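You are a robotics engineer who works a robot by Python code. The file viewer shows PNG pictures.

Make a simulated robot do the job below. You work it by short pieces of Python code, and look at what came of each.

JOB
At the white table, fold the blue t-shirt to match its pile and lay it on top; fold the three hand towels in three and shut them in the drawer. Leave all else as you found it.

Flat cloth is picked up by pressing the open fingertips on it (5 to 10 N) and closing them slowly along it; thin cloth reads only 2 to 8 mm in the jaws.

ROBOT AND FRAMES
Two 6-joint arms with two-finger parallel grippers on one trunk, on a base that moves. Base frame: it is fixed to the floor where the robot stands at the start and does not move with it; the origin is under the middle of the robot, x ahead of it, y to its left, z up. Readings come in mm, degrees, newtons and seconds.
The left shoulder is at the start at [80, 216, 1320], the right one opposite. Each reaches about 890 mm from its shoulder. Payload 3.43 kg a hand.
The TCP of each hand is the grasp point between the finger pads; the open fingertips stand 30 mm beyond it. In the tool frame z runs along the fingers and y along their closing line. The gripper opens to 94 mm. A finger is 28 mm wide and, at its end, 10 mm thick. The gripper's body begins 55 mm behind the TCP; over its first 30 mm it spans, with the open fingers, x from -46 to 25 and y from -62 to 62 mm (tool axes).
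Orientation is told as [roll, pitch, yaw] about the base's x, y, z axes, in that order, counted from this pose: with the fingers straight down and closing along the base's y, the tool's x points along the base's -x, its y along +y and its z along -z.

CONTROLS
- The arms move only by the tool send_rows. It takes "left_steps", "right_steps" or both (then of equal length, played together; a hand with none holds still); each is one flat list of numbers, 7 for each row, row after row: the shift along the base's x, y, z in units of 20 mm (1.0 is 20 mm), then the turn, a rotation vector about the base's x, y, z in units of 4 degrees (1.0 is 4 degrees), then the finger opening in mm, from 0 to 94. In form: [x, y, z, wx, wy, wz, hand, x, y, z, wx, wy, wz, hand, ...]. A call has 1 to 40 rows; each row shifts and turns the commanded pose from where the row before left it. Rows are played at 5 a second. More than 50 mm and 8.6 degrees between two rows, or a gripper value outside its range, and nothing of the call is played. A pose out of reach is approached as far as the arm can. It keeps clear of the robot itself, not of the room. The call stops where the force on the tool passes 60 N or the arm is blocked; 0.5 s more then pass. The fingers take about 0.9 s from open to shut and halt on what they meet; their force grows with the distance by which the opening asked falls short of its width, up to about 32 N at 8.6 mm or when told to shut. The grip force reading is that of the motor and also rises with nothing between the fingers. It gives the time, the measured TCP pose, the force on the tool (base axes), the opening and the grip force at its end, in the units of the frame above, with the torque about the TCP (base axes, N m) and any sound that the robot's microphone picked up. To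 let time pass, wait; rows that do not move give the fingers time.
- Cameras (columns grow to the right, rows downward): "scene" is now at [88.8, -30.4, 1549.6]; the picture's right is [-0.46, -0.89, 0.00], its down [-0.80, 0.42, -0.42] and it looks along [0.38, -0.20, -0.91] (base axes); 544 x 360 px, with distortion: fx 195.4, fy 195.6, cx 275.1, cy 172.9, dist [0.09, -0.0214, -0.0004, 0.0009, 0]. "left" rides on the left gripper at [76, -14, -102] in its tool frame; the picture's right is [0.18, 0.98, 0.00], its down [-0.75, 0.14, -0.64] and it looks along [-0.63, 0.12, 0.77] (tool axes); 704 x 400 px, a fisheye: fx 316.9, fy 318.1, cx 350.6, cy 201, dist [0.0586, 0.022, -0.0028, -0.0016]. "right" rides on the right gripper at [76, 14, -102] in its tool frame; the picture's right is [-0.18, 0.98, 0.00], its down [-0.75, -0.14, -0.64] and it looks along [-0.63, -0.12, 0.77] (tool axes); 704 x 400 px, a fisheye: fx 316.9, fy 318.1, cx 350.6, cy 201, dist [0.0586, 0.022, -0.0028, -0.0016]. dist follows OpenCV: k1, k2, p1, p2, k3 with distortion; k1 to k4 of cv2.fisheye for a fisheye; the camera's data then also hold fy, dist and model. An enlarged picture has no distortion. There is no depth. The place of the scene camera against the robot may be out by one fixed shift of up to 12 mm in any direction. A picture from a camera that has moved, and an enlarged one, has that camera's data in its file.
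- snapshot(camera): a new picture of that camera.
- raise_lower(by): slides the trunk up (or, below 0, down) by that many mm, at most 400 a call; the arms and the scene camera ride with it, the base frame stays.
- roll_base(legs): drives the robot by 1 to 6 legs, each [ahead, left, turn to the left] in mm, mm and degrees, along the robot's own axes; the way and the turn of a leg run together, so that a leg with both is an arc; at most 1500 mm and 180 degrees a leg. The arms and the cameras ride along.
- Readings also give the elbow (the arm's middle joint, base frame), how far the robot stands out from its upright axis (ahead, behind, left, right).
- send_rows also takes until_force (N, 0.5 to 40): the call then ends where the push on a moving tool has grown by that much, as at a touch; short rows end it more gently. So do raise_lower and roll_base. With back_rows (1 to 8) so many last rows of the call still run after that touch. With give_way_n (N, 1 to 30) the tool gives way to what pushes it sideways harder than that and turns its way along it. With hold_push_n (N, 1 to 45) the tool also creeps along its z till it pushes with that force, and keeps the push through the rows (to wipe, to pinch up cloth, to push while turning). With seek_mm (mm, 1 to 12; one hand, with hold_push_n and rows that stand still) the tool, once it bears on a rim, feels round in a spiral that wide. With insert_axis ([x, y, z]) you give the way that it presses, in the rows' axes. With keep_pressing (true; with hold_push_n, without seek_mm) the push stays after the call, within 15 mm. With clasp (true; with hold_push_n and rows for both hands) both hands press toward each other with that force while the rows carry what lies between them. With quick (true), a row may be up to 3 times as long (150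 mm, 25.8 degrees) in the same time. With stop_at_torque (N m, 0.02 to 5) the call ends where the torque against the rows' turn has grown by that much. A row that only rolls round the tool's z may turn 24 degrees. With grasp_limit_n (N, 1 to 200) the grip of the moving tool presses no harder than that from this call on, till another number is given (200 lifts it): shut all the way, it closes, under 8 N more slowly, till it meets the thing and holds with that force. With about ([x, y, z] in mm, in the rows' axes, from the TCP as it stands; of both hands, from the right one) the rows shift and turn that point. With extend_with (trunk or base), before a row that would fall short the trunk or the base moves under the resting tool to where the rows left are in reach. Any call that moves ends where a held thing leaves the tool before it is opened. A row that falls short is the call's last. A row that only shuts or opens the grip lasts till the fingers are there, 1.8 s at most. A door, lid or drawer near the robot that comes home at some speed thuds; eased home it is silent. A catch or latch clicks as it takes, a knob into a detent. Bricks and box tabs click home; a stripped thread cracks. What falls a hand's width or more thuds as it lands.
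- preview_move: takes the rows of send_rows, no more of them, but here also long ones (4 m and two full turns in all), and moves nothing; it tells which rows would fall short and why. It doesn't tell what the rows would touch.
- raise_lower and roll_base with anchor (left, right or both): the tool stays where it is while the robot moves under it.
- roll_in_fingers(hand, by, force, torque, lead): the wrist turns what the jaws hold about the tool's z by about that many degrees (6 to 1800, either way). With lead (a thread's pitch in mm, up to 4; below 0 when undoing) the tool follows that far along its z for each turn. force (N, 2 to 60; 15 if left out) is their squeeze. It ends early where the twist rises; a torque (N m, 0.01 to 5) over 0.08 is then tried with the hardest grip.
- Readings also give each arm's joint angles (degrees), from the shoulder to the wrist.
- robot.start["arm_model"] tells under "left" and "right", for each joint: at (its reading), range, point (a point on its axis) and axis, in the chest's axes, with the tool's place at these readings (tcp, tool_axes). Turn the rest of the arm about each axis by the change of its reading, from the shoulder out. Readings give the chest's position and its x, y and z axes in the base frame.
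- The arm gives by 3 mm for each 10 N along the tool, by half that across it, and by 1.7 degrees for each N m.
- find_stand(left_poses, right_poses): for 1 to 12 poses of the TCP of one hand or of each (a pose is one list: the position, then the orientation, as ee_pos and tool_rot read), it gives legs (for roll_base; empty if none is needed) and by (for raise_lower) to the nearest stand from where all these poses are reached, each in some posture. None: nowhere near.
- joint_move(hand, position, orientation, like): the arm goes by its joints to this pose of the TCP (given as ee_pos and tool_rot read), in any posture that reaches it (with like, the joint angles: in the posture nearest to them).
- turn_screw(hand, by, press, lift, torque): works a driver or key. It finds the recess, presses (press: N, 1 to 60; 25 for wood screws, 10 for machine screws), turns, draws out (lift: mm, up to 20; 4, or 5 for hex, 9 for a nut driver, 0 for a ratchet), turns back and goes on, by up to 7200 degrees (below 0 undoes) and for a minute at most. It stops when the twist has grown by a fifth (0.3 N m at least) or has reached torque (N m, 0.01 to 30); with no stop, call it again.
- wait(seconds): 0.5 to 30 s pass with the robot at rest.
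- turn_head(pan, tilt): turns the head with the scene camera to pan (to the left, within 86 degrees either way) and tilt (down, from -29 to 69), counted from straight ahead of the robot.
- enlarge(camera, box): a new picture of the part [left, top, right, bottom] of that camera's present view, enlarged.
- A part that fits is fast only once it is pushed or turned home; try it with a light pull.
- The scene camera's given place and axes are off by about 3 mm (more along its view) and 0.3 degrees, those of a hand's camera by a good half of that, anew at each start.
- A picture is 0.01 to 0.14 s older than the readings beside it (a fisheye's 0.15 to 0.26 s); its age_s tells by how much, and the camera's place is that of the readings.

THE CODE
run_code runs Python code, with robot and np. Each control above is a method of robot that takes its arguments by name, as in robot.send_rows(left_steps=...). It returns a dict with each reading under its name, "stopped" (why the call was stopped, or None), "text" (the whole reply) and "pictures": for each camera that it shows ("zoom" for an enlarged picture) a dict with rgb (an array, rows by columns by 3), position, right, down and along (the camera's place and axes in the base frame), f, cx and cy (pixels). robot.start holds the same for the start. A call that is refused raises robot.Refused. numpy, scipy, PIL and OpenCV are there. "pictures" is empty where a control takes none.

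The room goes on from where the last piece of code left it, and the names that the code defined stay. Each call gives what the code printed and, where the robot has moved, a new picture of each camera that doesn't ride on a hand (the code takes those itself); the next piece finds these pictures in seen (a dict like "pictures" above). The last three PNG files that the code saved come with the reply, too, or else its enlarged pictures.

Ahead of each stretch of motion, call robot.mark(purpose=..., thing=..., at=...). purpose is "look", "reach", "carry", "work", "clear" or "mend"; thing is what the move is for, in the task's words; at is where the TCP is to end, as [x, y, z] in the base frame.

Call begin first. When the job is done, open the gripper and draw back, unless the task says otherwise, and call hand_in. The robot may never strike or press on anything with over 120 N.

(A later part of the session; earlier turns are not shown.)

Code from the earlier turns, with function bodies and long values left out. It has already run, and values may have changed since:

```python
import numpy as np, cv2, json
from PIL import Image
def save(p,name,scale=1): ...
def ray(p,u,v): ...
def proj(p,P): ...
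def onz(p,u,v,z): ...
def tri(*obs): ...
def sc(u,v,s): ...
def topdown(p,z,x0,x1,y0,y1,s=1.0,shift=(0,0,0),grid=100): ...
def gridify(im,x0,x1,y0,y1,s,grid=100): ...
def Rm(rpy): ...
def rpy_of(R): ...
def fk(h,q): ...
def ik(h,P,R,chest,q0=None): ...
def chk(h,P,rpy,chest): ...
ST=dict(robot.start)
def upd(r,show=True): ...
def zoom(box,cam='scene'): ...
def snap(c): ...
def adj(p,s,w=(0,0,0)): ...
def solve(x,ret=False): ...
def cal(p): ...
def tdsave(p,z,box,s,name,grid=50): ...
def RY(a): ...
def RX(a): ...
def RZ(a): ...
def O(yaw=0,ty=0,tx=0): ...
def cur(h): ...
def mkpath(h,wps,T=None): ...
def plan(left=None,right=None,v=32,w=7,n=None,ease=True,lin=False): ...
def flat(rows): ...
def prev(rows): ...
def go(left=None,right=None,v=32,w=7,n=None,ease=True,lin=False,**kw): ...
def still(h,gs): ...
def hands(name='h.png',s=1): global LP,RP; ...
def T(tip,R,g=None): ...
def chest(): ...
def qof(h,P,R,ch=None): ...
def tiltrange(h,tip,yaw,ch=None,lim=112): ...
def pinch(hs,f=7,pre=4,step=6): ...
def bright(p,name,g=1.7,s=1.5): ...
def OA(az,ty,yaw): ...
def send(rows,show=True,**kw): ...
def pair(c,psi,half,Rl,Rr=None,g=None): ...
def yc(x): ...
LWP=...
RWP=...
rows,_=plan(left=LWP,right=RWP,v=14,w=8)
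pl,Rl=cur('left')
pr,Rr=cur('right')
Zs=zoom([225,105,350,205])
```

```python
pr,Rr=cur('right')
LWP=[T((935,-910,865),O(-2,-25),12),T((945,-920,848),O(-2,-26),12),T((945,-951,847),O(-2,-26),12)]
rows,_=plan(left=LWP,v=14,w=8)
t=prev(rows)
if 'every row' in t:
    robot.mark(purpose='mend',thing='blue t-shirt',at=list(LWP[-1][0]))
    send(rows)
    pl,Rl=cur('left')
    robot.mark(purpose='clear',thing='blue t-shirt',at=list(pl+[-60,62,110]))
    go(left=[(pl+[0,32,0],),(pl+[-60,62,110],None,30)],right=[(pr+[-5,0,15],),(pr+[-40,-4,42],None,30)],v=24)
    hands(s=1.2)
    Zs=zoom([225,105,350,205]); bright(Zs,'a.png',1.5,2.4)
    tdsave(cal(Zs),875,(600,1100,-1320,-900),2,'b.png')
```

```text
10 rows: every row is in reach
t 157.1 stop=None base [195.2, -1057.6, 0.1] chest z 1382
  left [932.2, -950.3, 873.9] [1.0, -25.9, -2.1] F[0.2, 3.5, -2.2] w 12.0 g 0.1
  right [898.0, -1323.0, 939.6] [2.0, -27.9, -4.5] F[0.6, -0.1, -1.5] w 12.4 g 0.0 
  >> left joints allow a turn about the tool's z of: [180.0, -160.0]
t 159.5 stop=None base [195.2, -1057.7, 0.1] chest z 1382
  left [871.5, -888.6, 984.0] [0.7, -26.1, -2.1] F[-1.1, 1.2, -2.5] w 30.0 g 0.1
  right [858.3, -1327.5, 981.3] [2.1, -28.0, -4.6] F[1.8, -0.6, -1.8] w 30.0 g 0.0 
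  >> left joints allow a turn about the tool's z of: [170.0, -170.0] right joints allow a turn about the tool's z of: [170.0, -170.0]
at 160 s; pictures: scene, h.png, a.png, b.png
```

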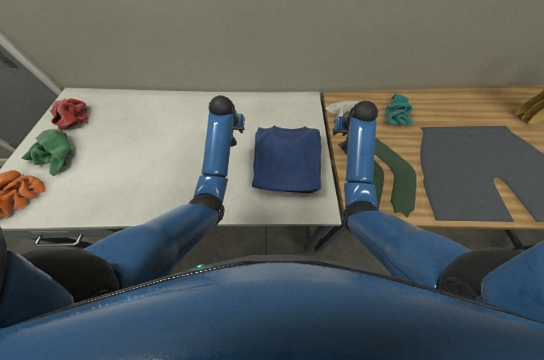

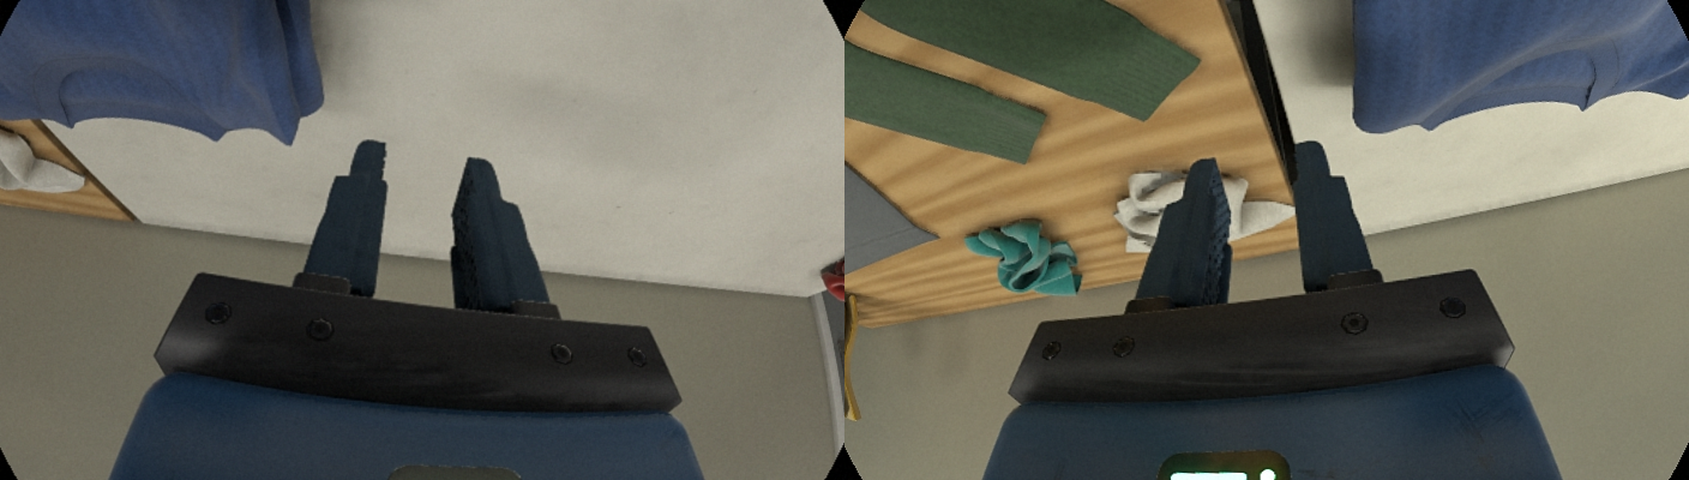

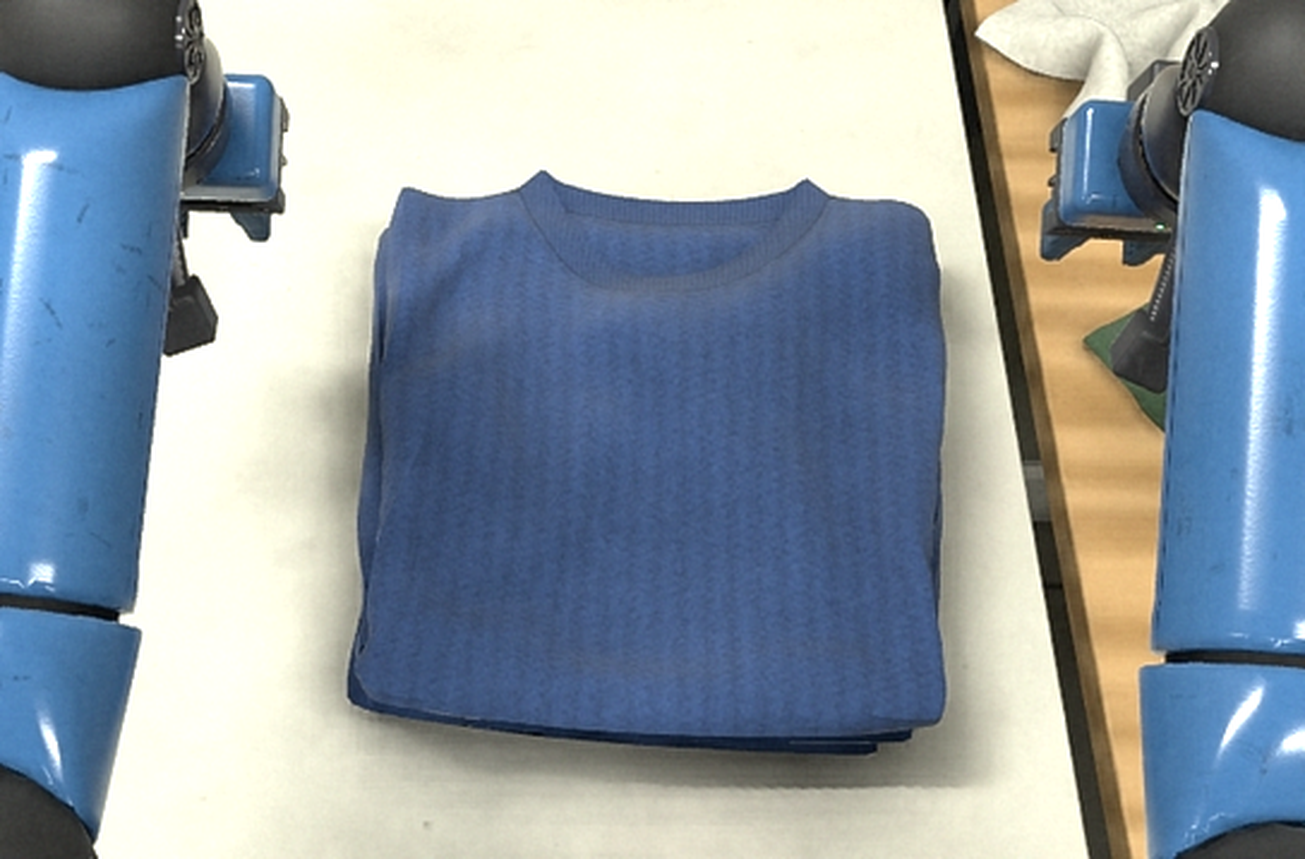

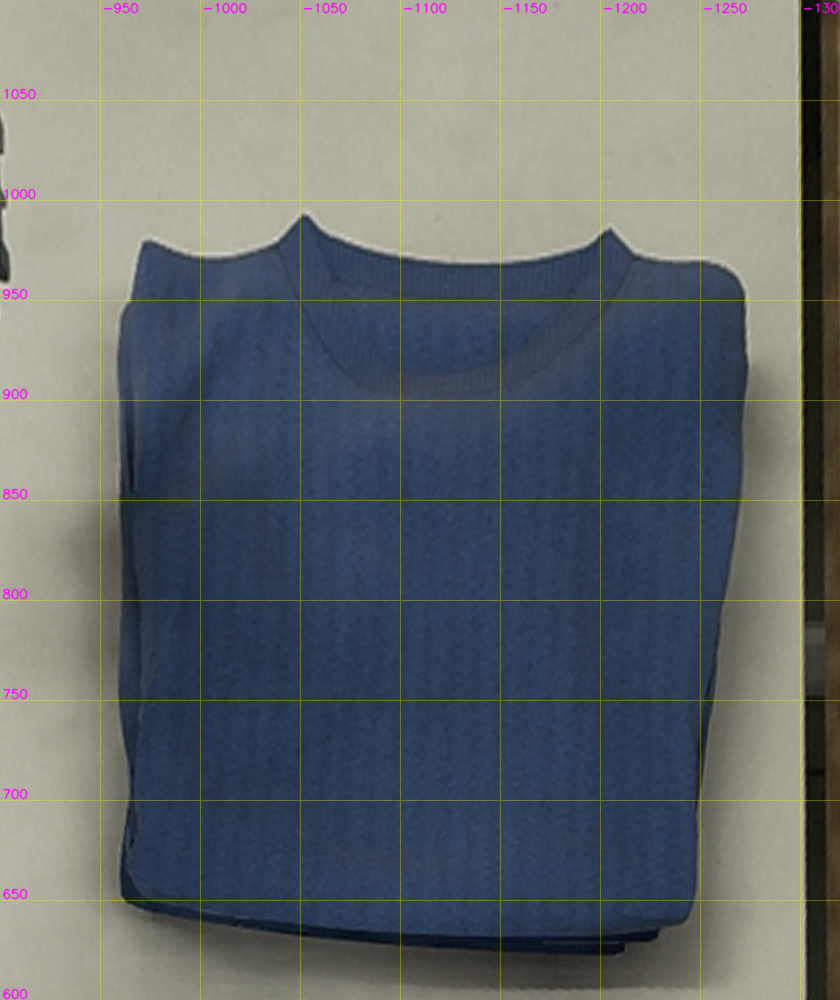

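```python
robot.mark(purpose='reach',thing='drawer',at=[566,-197,984])
upd(robot.roll_base(legs=[[-305,692,0]]))
Zs=zoom([150,110,290,230]); save(Zs,'a.png',2.4)
hands(s=1.2)
```

```text
t 164.6 stop=None base [-110.8, -374.6, 0.3] chest z 1382
  left [563.5, -202.1, 984.3] [0.9, -26.0, -2.1] F[-0.8, 1.4, -1.6] w 30.0 g 0.1
  right [550.3, -641.0, 980.8] [2.1, -28.0, -4.5] F[-0.1, 0.4, -2.4] w 30.0 g 0.1
at 165 s; pictures: scene, a.png, h.png
```

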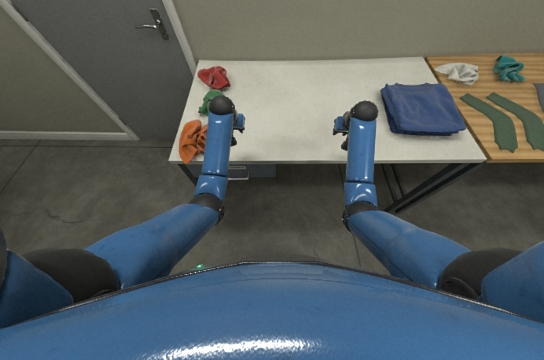

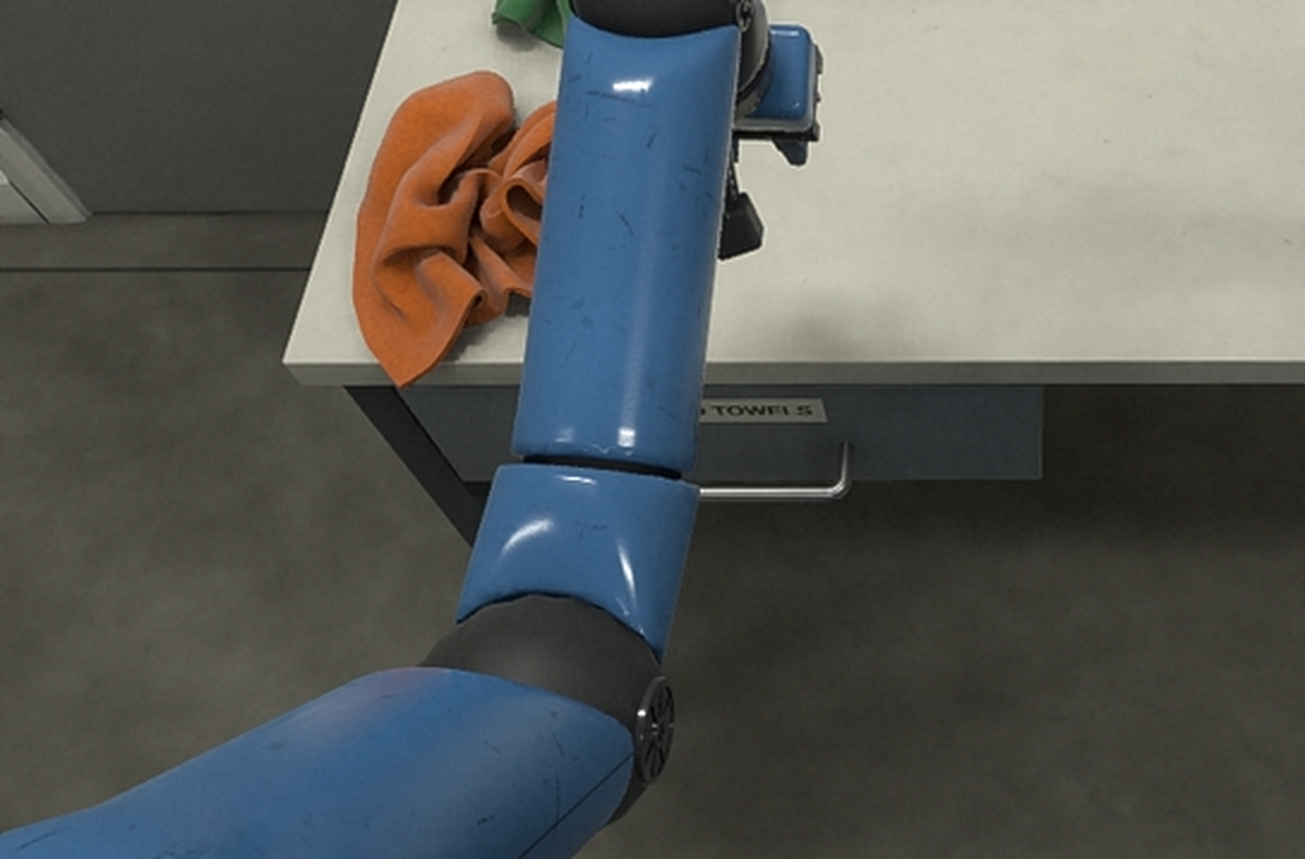

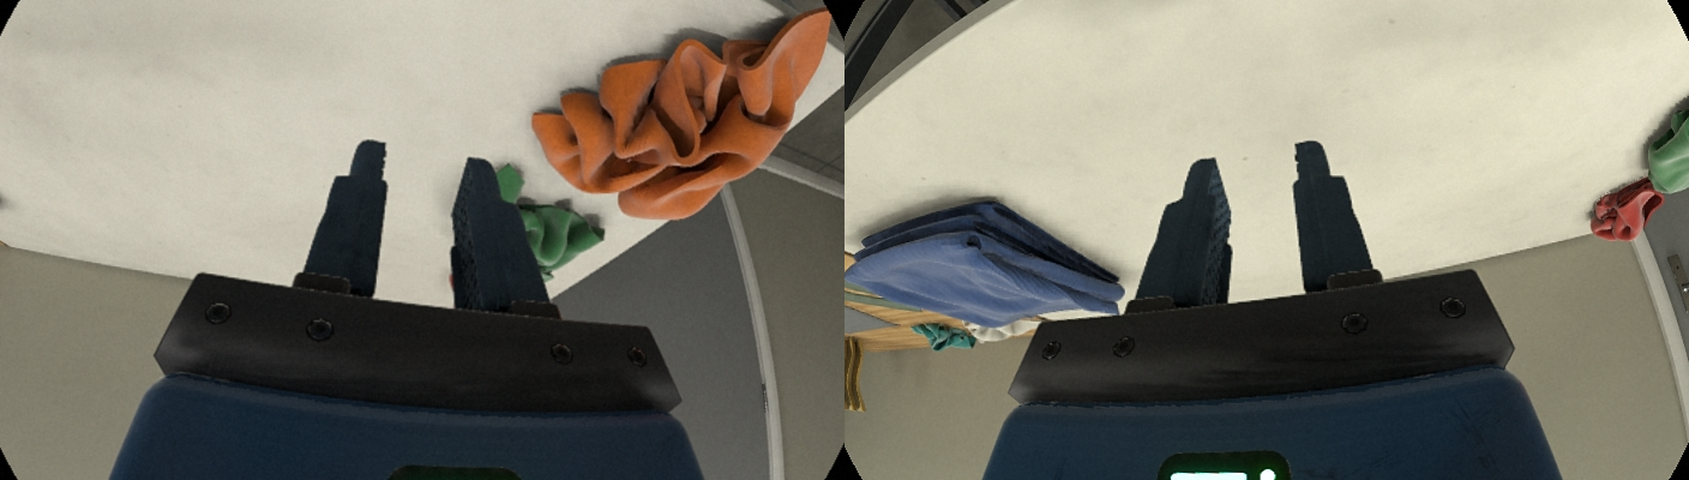

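```python
OR_L=zoom([400,0,704,240],'left'); OR_S=cal(Zs); PILE_R=zoom([0,120,280,320],'right')
B=np.array([474,-157,704.5]); RD=O(-90,-35); aD=RD[:,2]
LWP=[T((470,-175,880),O(-45,-32),30),T((435,-158,785),O(-85,-35),30),T(B-aD*25,RD,30)]
rows,_=plan(left=LWP,v=32,w=8)
t=prev(rows)
for w in LWP+[T(B+aD*18,RD),T(B+aD*18-[350,0,0],RD)]: chk('left',*w[:2],chest())
if 'every row' in t:
    robot.mark(purpose='reach',thing='drawer',at=list(T(B+aD*18,RD)[0]))
    send(rows)
    hands(s=1.2)
    Zs=zoom([170,130,290,230]); save(Zs,'a.png',2.4)
bright(PILE_R,'p.png',1.3,1.5)
```

```text
14 rows: every row is in reach
left [ 454. -175.  905.] [ 24. -22. -50.] err 0.0 q [ -3.   4. 103.  -1. -75. -42.] elbow [  31. -161. 1023.]
left [ 418. -158.  810.] [ 35.  -3. -86.] err 0.0 q [  0.  -4.  93.   0. -54. -85.] elbow [ -17. -158. 1018.]
left [ 442. -157.  750.] [ 35.   0. -90.] err 0.0 q [  0.   3.  75.   0. -43. -90.] elbow [  23. -158. 1022.]
left [ 467. -157.  714.] [ 35.   0. -90.] err 0.0 q [  0.  10.  59.   0. -34. -90.] elbow [  67. -158. 1031.]
left [ 117. -157.  714.] [ 35.   0. -90.] err 0.0 q [  2. -42.  99.   3. -22. -95.] elbow [-246. -166. 1087.]
t 167.9 stop=None base [-110.9, -374.5, 0.3] chest z 1382
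  left [442.2, -156.3, 749.9] [34.9, 0.2, -90.0] F[0.9, 1.1, -3.7] w 30.0 g 0.1
  right [549.9, -639.9, 981.4] [2.1, -28.0, -4.5] F[-0.8, 0.2, -2.1] w 30.0 g 0.1 
  >> left joints allow a turn about the tool's z of: [80.0, -260.0]
at 168 s; pictures: scene, h.png, a.png, p.png
```

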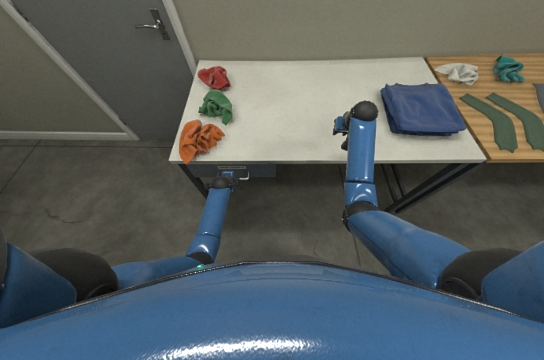

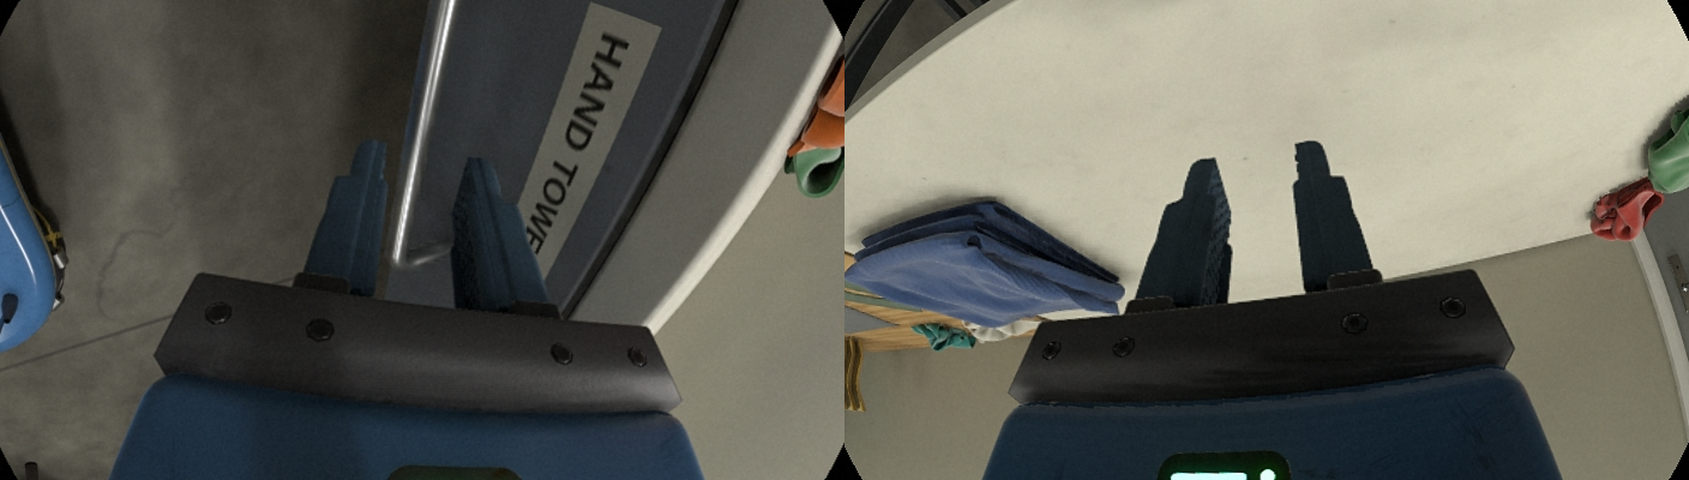

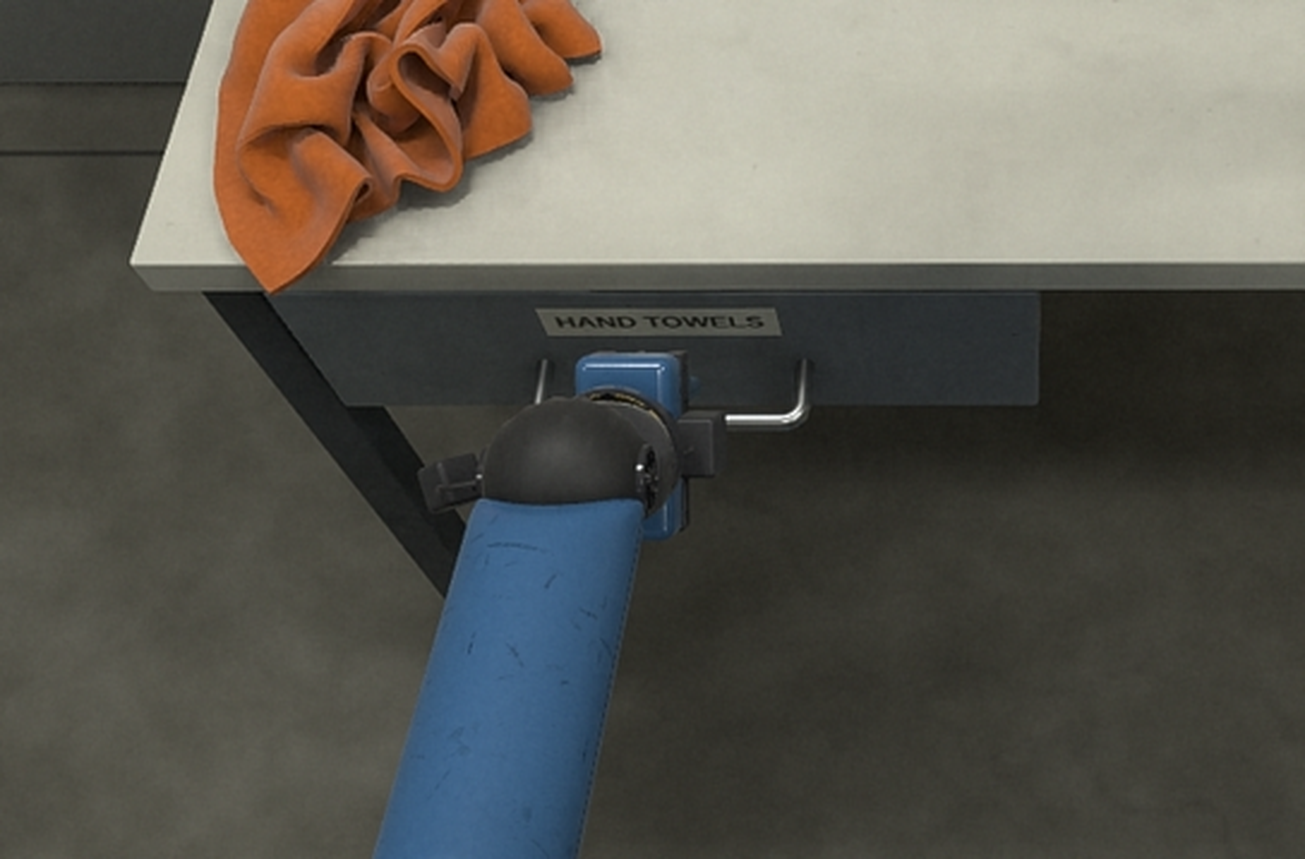

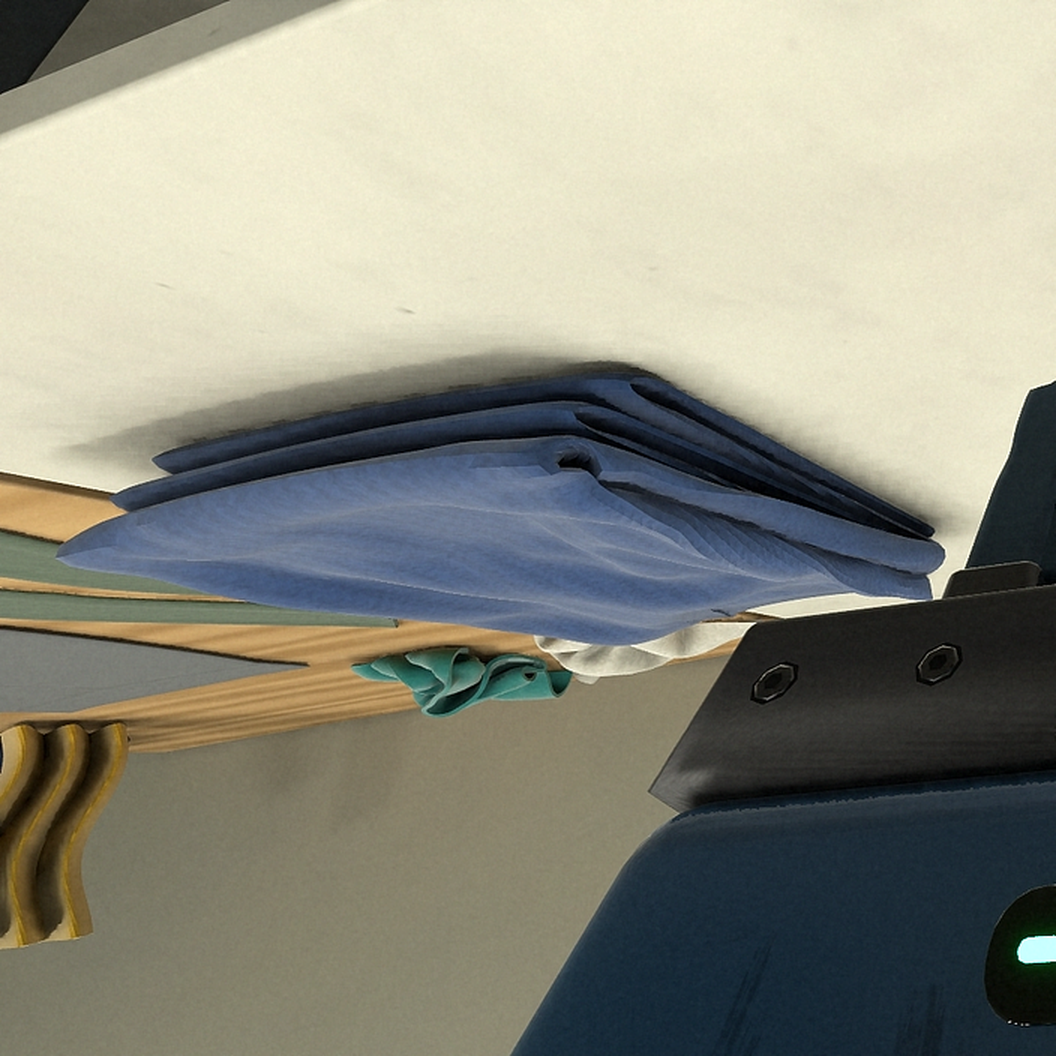

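```python
for uv in[(437,60),(412,170)]: print(onz(LP,*sc(*uv,1.2),704.5).round(1))
print('base', onz(LP,*sc(66,270,1.2),150).round(), onz(LP,*sc(10,305,1.2),300).round(), onz(LP,*sc(0,130,1.2),200).round())
print(tri((cal(Zs),*sc(800,418,2.4)),(LP,*sc(402,262,1.2))))
```

```text
[ 472.9 -115.   704.5]
[ 471.4 -167.2  704.5]
base [ 103. -607.  150.] [  47. -525.  300.] [ 119. -290.  200.]
(array([ 473.1, -225.9,  706.3]), [1.9, 1.9])
at 168 s; pictures: none, as the robot has not moved
```

```python
B=np.array([472.5,-157,704.8])
go(left=[T(B+aD*18,RD,30)],n=4,show=False)
robot.mark(purpose='work',thing='drawer',at=list(T(B+aD*18-[220,0,0],RD)[0]))
send({'left':still('left',[0])})
if 5<ST['left_grip_width']<18:
    p,_=cur('left')
    rows,_=plan(left=[(p+[-20,0,0],)],n=3,ease=False)
    r=send(rows,give_way_n=10)
    if not r['stopped'] and abs(ST['left_ft_force'][0])<25:
        p,_=cur('left'); rows,_=plan(left=[(p+[-200,0,0],)],v=22)
        send(rows,give_way_n=10)
hands(s=1.2)
Zs=zoom([170,130,300,240]); bright(Zs,'a.png',1.4,2.4)
```

```text
t 169.9 stop=None base [-110.9, -374.5, 0.3] chest z 1382
  left [464.8, -156.6, 713.9] [34.8, -0.4, -89.8] F[-3.5, -0.4, -1.8] w 12.0 g 32.3
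  right [550.1, -639.9, 981.3] [2.1, -28.0, -4.5] F[-1.0, -1.6, -2.0] w 30.0 g 0.1 
  >> left joints allow a turn about the tool's z of: [80.0, -260.0]
t 170.9 stop=None base [-110.9, -374.5, 0.3] chest z 1382
  left [446.5, -156.7, 714.0] [34.8, -0.5, -89.8] F[2.4, 1.0, -0.4] w 12.0 g 32.0
  right [550.3, -640.0, 981.2] [2.1, -28.0, -4.5] F[-0.8, -0.6, -1.7] w 30.0 g 0.1 
  >> left joints allow a turn about the tool's z of: [80.0, -260.0]
t 173.5 stop=None base [-110.9, -374.5, 0.3] chest z 1382
  left [246.6, -157.3, 714.2] [35.1, -0.3, -89.7] F[3.3, -0.7, -0.6] w 12.0 g 31.9
  right [550.2, -639.5, 981.2] [2.1, -28.0, -4.5] F[-0.3, -0.1, -1.7] w 30.0 g 0.1 
  >> left joints allow a turn about the tool's z of: [80.0, -260.0]
at 174 s; pictures: scene, h.png, a.png
```

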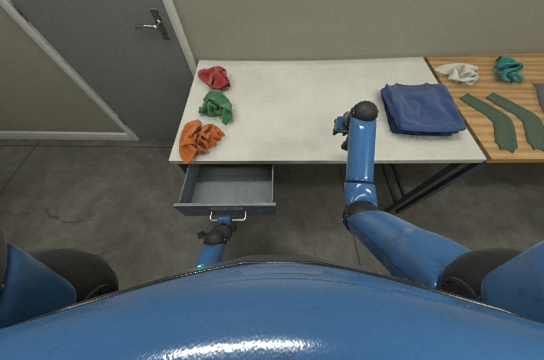

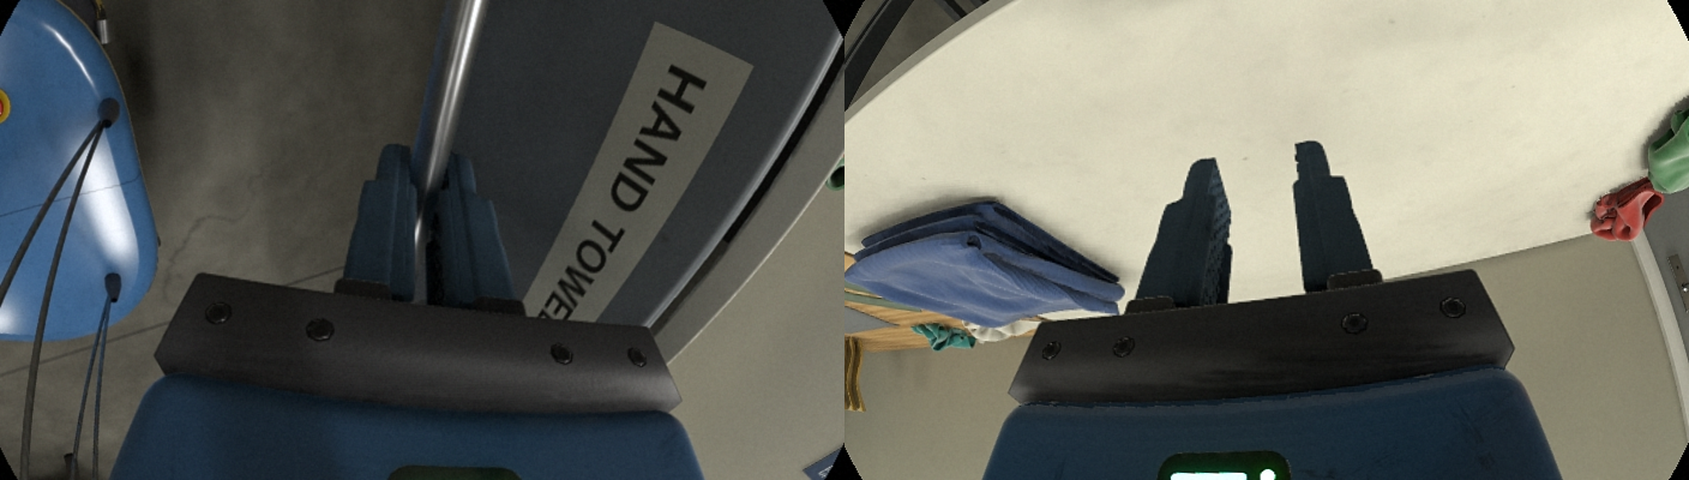

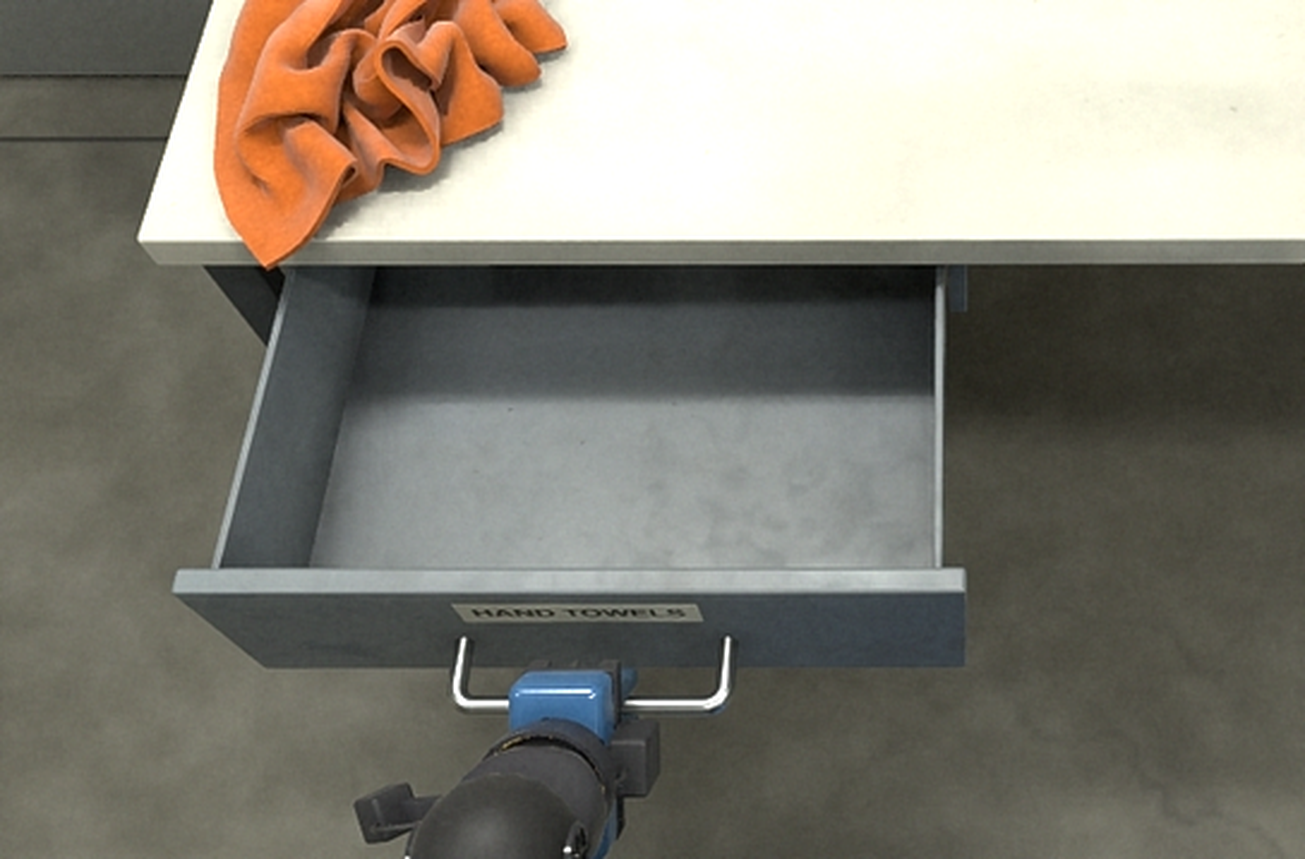

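```python
p,_=cur('left'); rows,_=plan(left=[(p+[-130,0,0],)],v=10,ease=False)
t=prev(rows)
if 'every row' in t:
    robot.mark(purpose='work',thing='drawer',at=list(p+[-130,0,0]))
    send(rows,until_force=12)
hands(s=1.2)
Zs=zoom([160,140,300,260]); bright(Zs,'a.png',1.4,2.4)
```

```text
13 rows: every row is in reach
t 179.1 stop=None base [-110.9, -374.6, 0.3] chest z 1382
  left [116.7, -157.7, 714.4] [35.1, -0.3, -89.6] F[2.1, -8.0, 2.6] w 12.0 g 32.1
  right [550.3, -640.5, 981.0] [2.1, -28.0, -4.5] F[0.8, -0.4, -2.3] w 30.0 g 0.1 
  >> left joints allow a turn about the tool's z of: [90.0, -270.0]
at 179 s; pictures: scene, h.png, a.png
```

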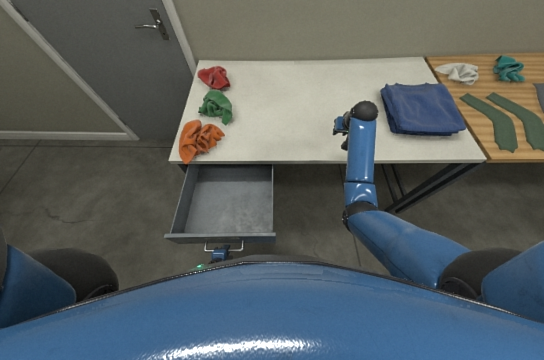

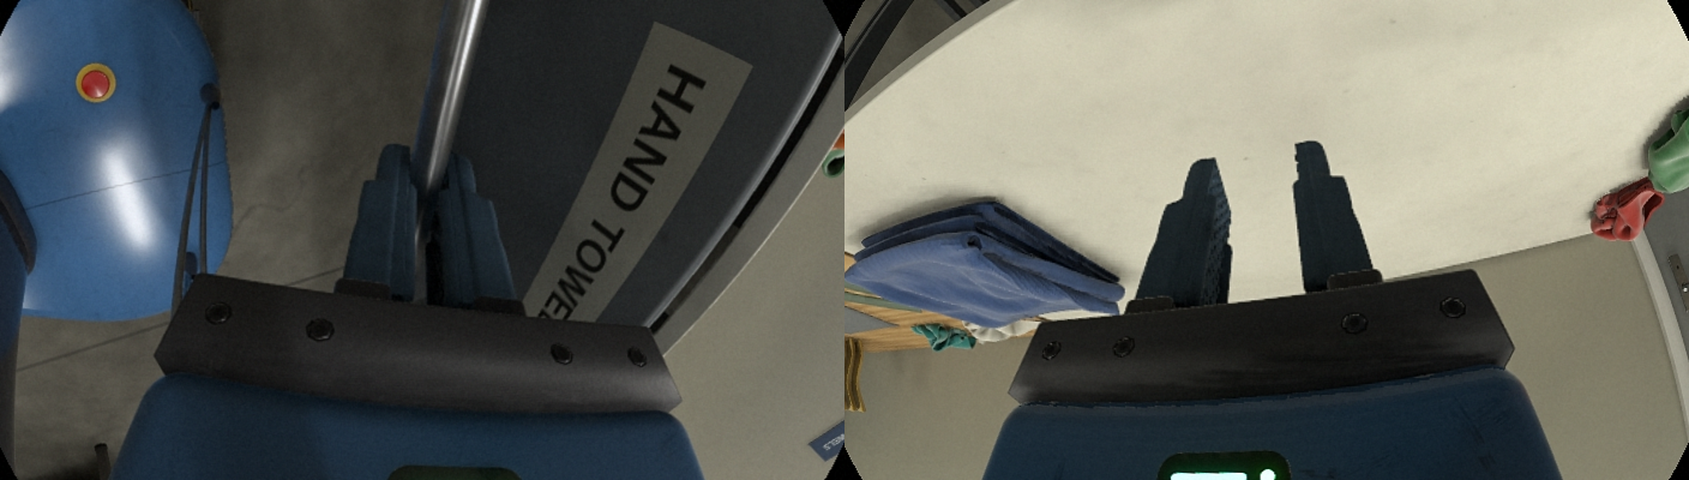

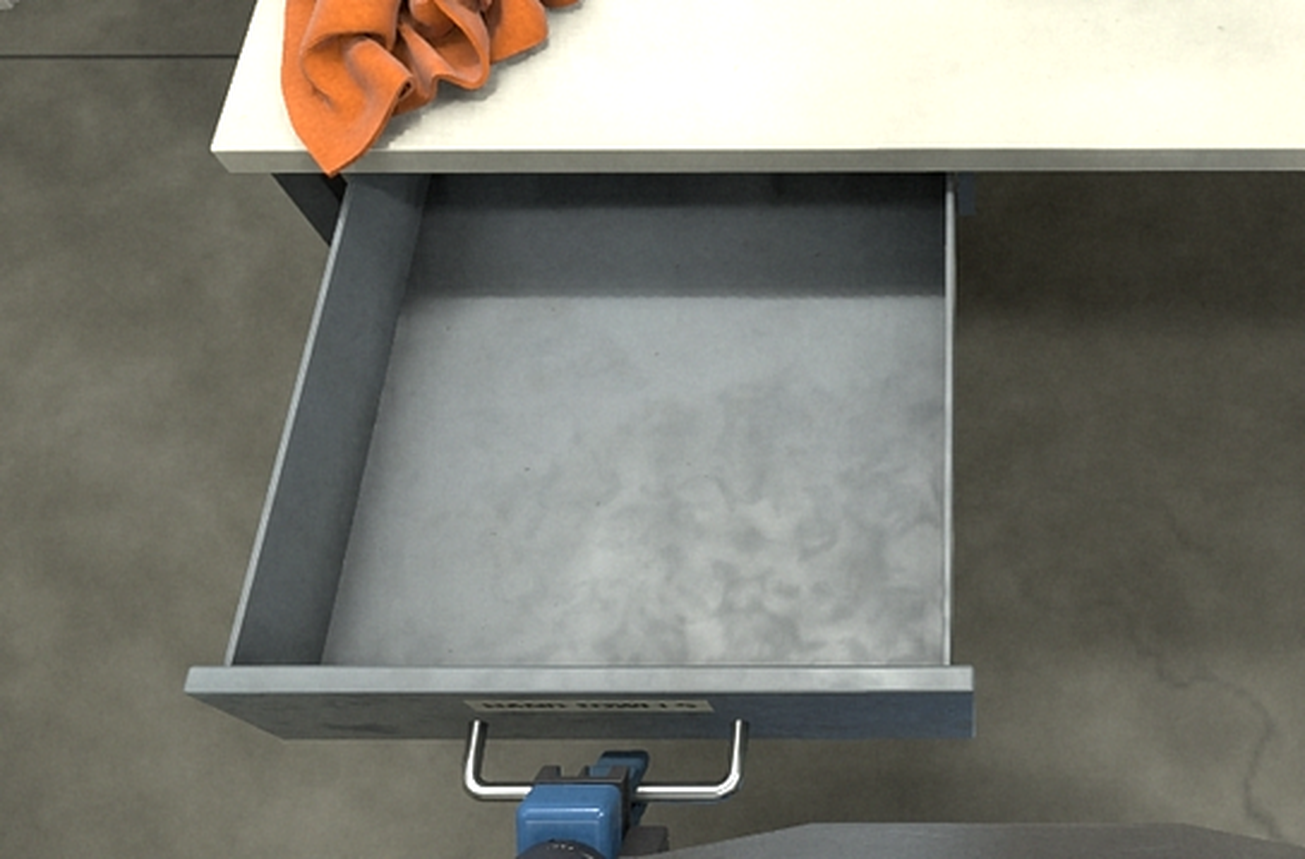

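```python
Zc=cal(Zs)
def ony(p,u,v,y):
    o,d=ray(p,u,v); return o+d*(y-o[1])/d[1]
def onx(p,u,v,x):
    o,d=ray(p,u,v); return o+d*(x-o[0])/d[0]
print('front top',[onz(Zc,*sc(u,v,2.4),782).round() for u,v in[(185,691),(192,668),(973,668),(973,691)]])
print('front by x',[onx(Zc,*sc(u,v,2.4),163).round() for u,v in[(185,691),(973,691),(975,737)]])
print('right wall',[onz(Zc,*sc(u,v,2.4),775).round() for u,v in[(944,600),(951,600)]])
print('left wall top',[ony(Zc,*sc(u,v,2.4),61).round() for u,v in[(233,660),(345,200)]])
print('left floor',[ony(Zc,*sc(u,v,2.4),61).round() for u,v in[(322,660),(420,220)]])
robot.mark(purpose='clear',thing='drawer',at=[420,-175,985])
send({'left':still('left',[30])},show=False)
p,_=cur('left')
LWP=[(p-aD*40,None,30),T((95,-157,830),O(-85,-35),34),T((230,-160,915),O(-65,-35),40),T((480,-175,950),O(-30,-35),40)]
rows,_=plan(left=LWP,v=40,w=8); t=prev(rows)
```

```text
front top [array([164.,  76., 782.]), array([177.,  75., 782.]), array([ 178., -372.,  782.]), array([ 165., -372.,  782.])]
front by x [array([163.,  73., 786.]), array([ 163., -372.,  793.]), array([ 163., -372.,  663.])]
right wall [array([ 219., -354.,  775.]), array([ 219., -358.,  775.])]
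left wall top [array([185.,  61., 767.]), array([494.,  61., 777.])]
left floor [array([212.,  61., 653.]), array([549.,  61., 659.])]
16 rows: every row is in reach
at 180 s; pictures: scene
```

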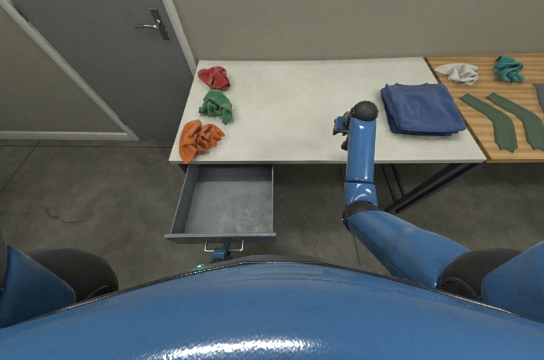

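```python
TA={n:cal(zoom(b)) for n,b in dict(red=[192,58,240,95],green=[192,86,240,128],orange=[172,112,232,168]).items()}
send(rows,show=False)
robot.mark(purpose='reach',thing='hand towel',at=[905,-400,975])
upd(robot.roll_base(legs=[[50,-222,0],[392,0,0]]))
hands(s=1.2)
```

```text
t 189.4 stop=None base [330.0, -594.5, 0.7] chest z 1382
  left [904.2, -393.6, 973.9] [19.4, -29.6, -35.4] F[-0.8, 1.6, 1.4] w 40.8 g 0.0
  right [993.5, -859.2, 980.1] [2.1, -27.9, -4.4] F[0.8, -0.2, -1.0] w 30.0 g 0.0
at 189 s; pictures: scene, h.png
```

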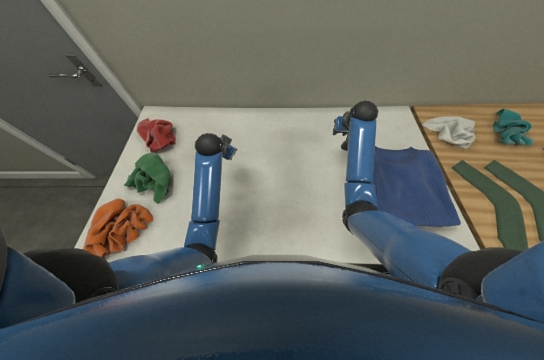

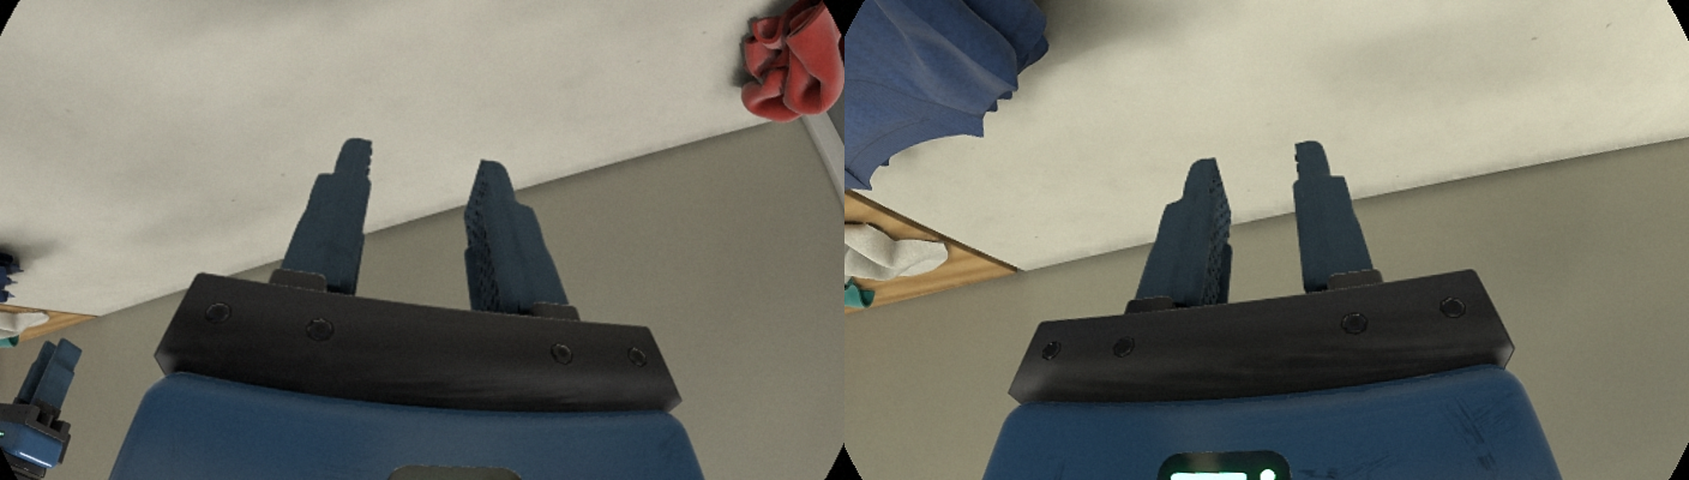

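```python
TB={n:cal(zoom(b)) for n,b in dict(red=[130,110,185,158],green=[118,146,180,210],orange=[78,192,160,262]).items()}
def side(ps,name,g=1.3,s=1.5):
    ims=[np.clip(p['rgb'].astype(float)*g,0,255).astype(np.uint8) for p in ps]; H=max(i.shape[0] for i in ims)
    ims=[np.pad(i,((0,H-i.shape[0]),(0,0),(0,0))) for i in ims]; im=np.concatenate(ims,1)
    Image.fromarray(im).resize((int(im.shape[1]*s),int(im.shape[0]*s)),Image.LANCZOS).save(name)
for n in TA: side([TA[n],TB[n]],n+'.png')
```

```text
at 189 s; pictures: red.png, green.png, orange.png
```

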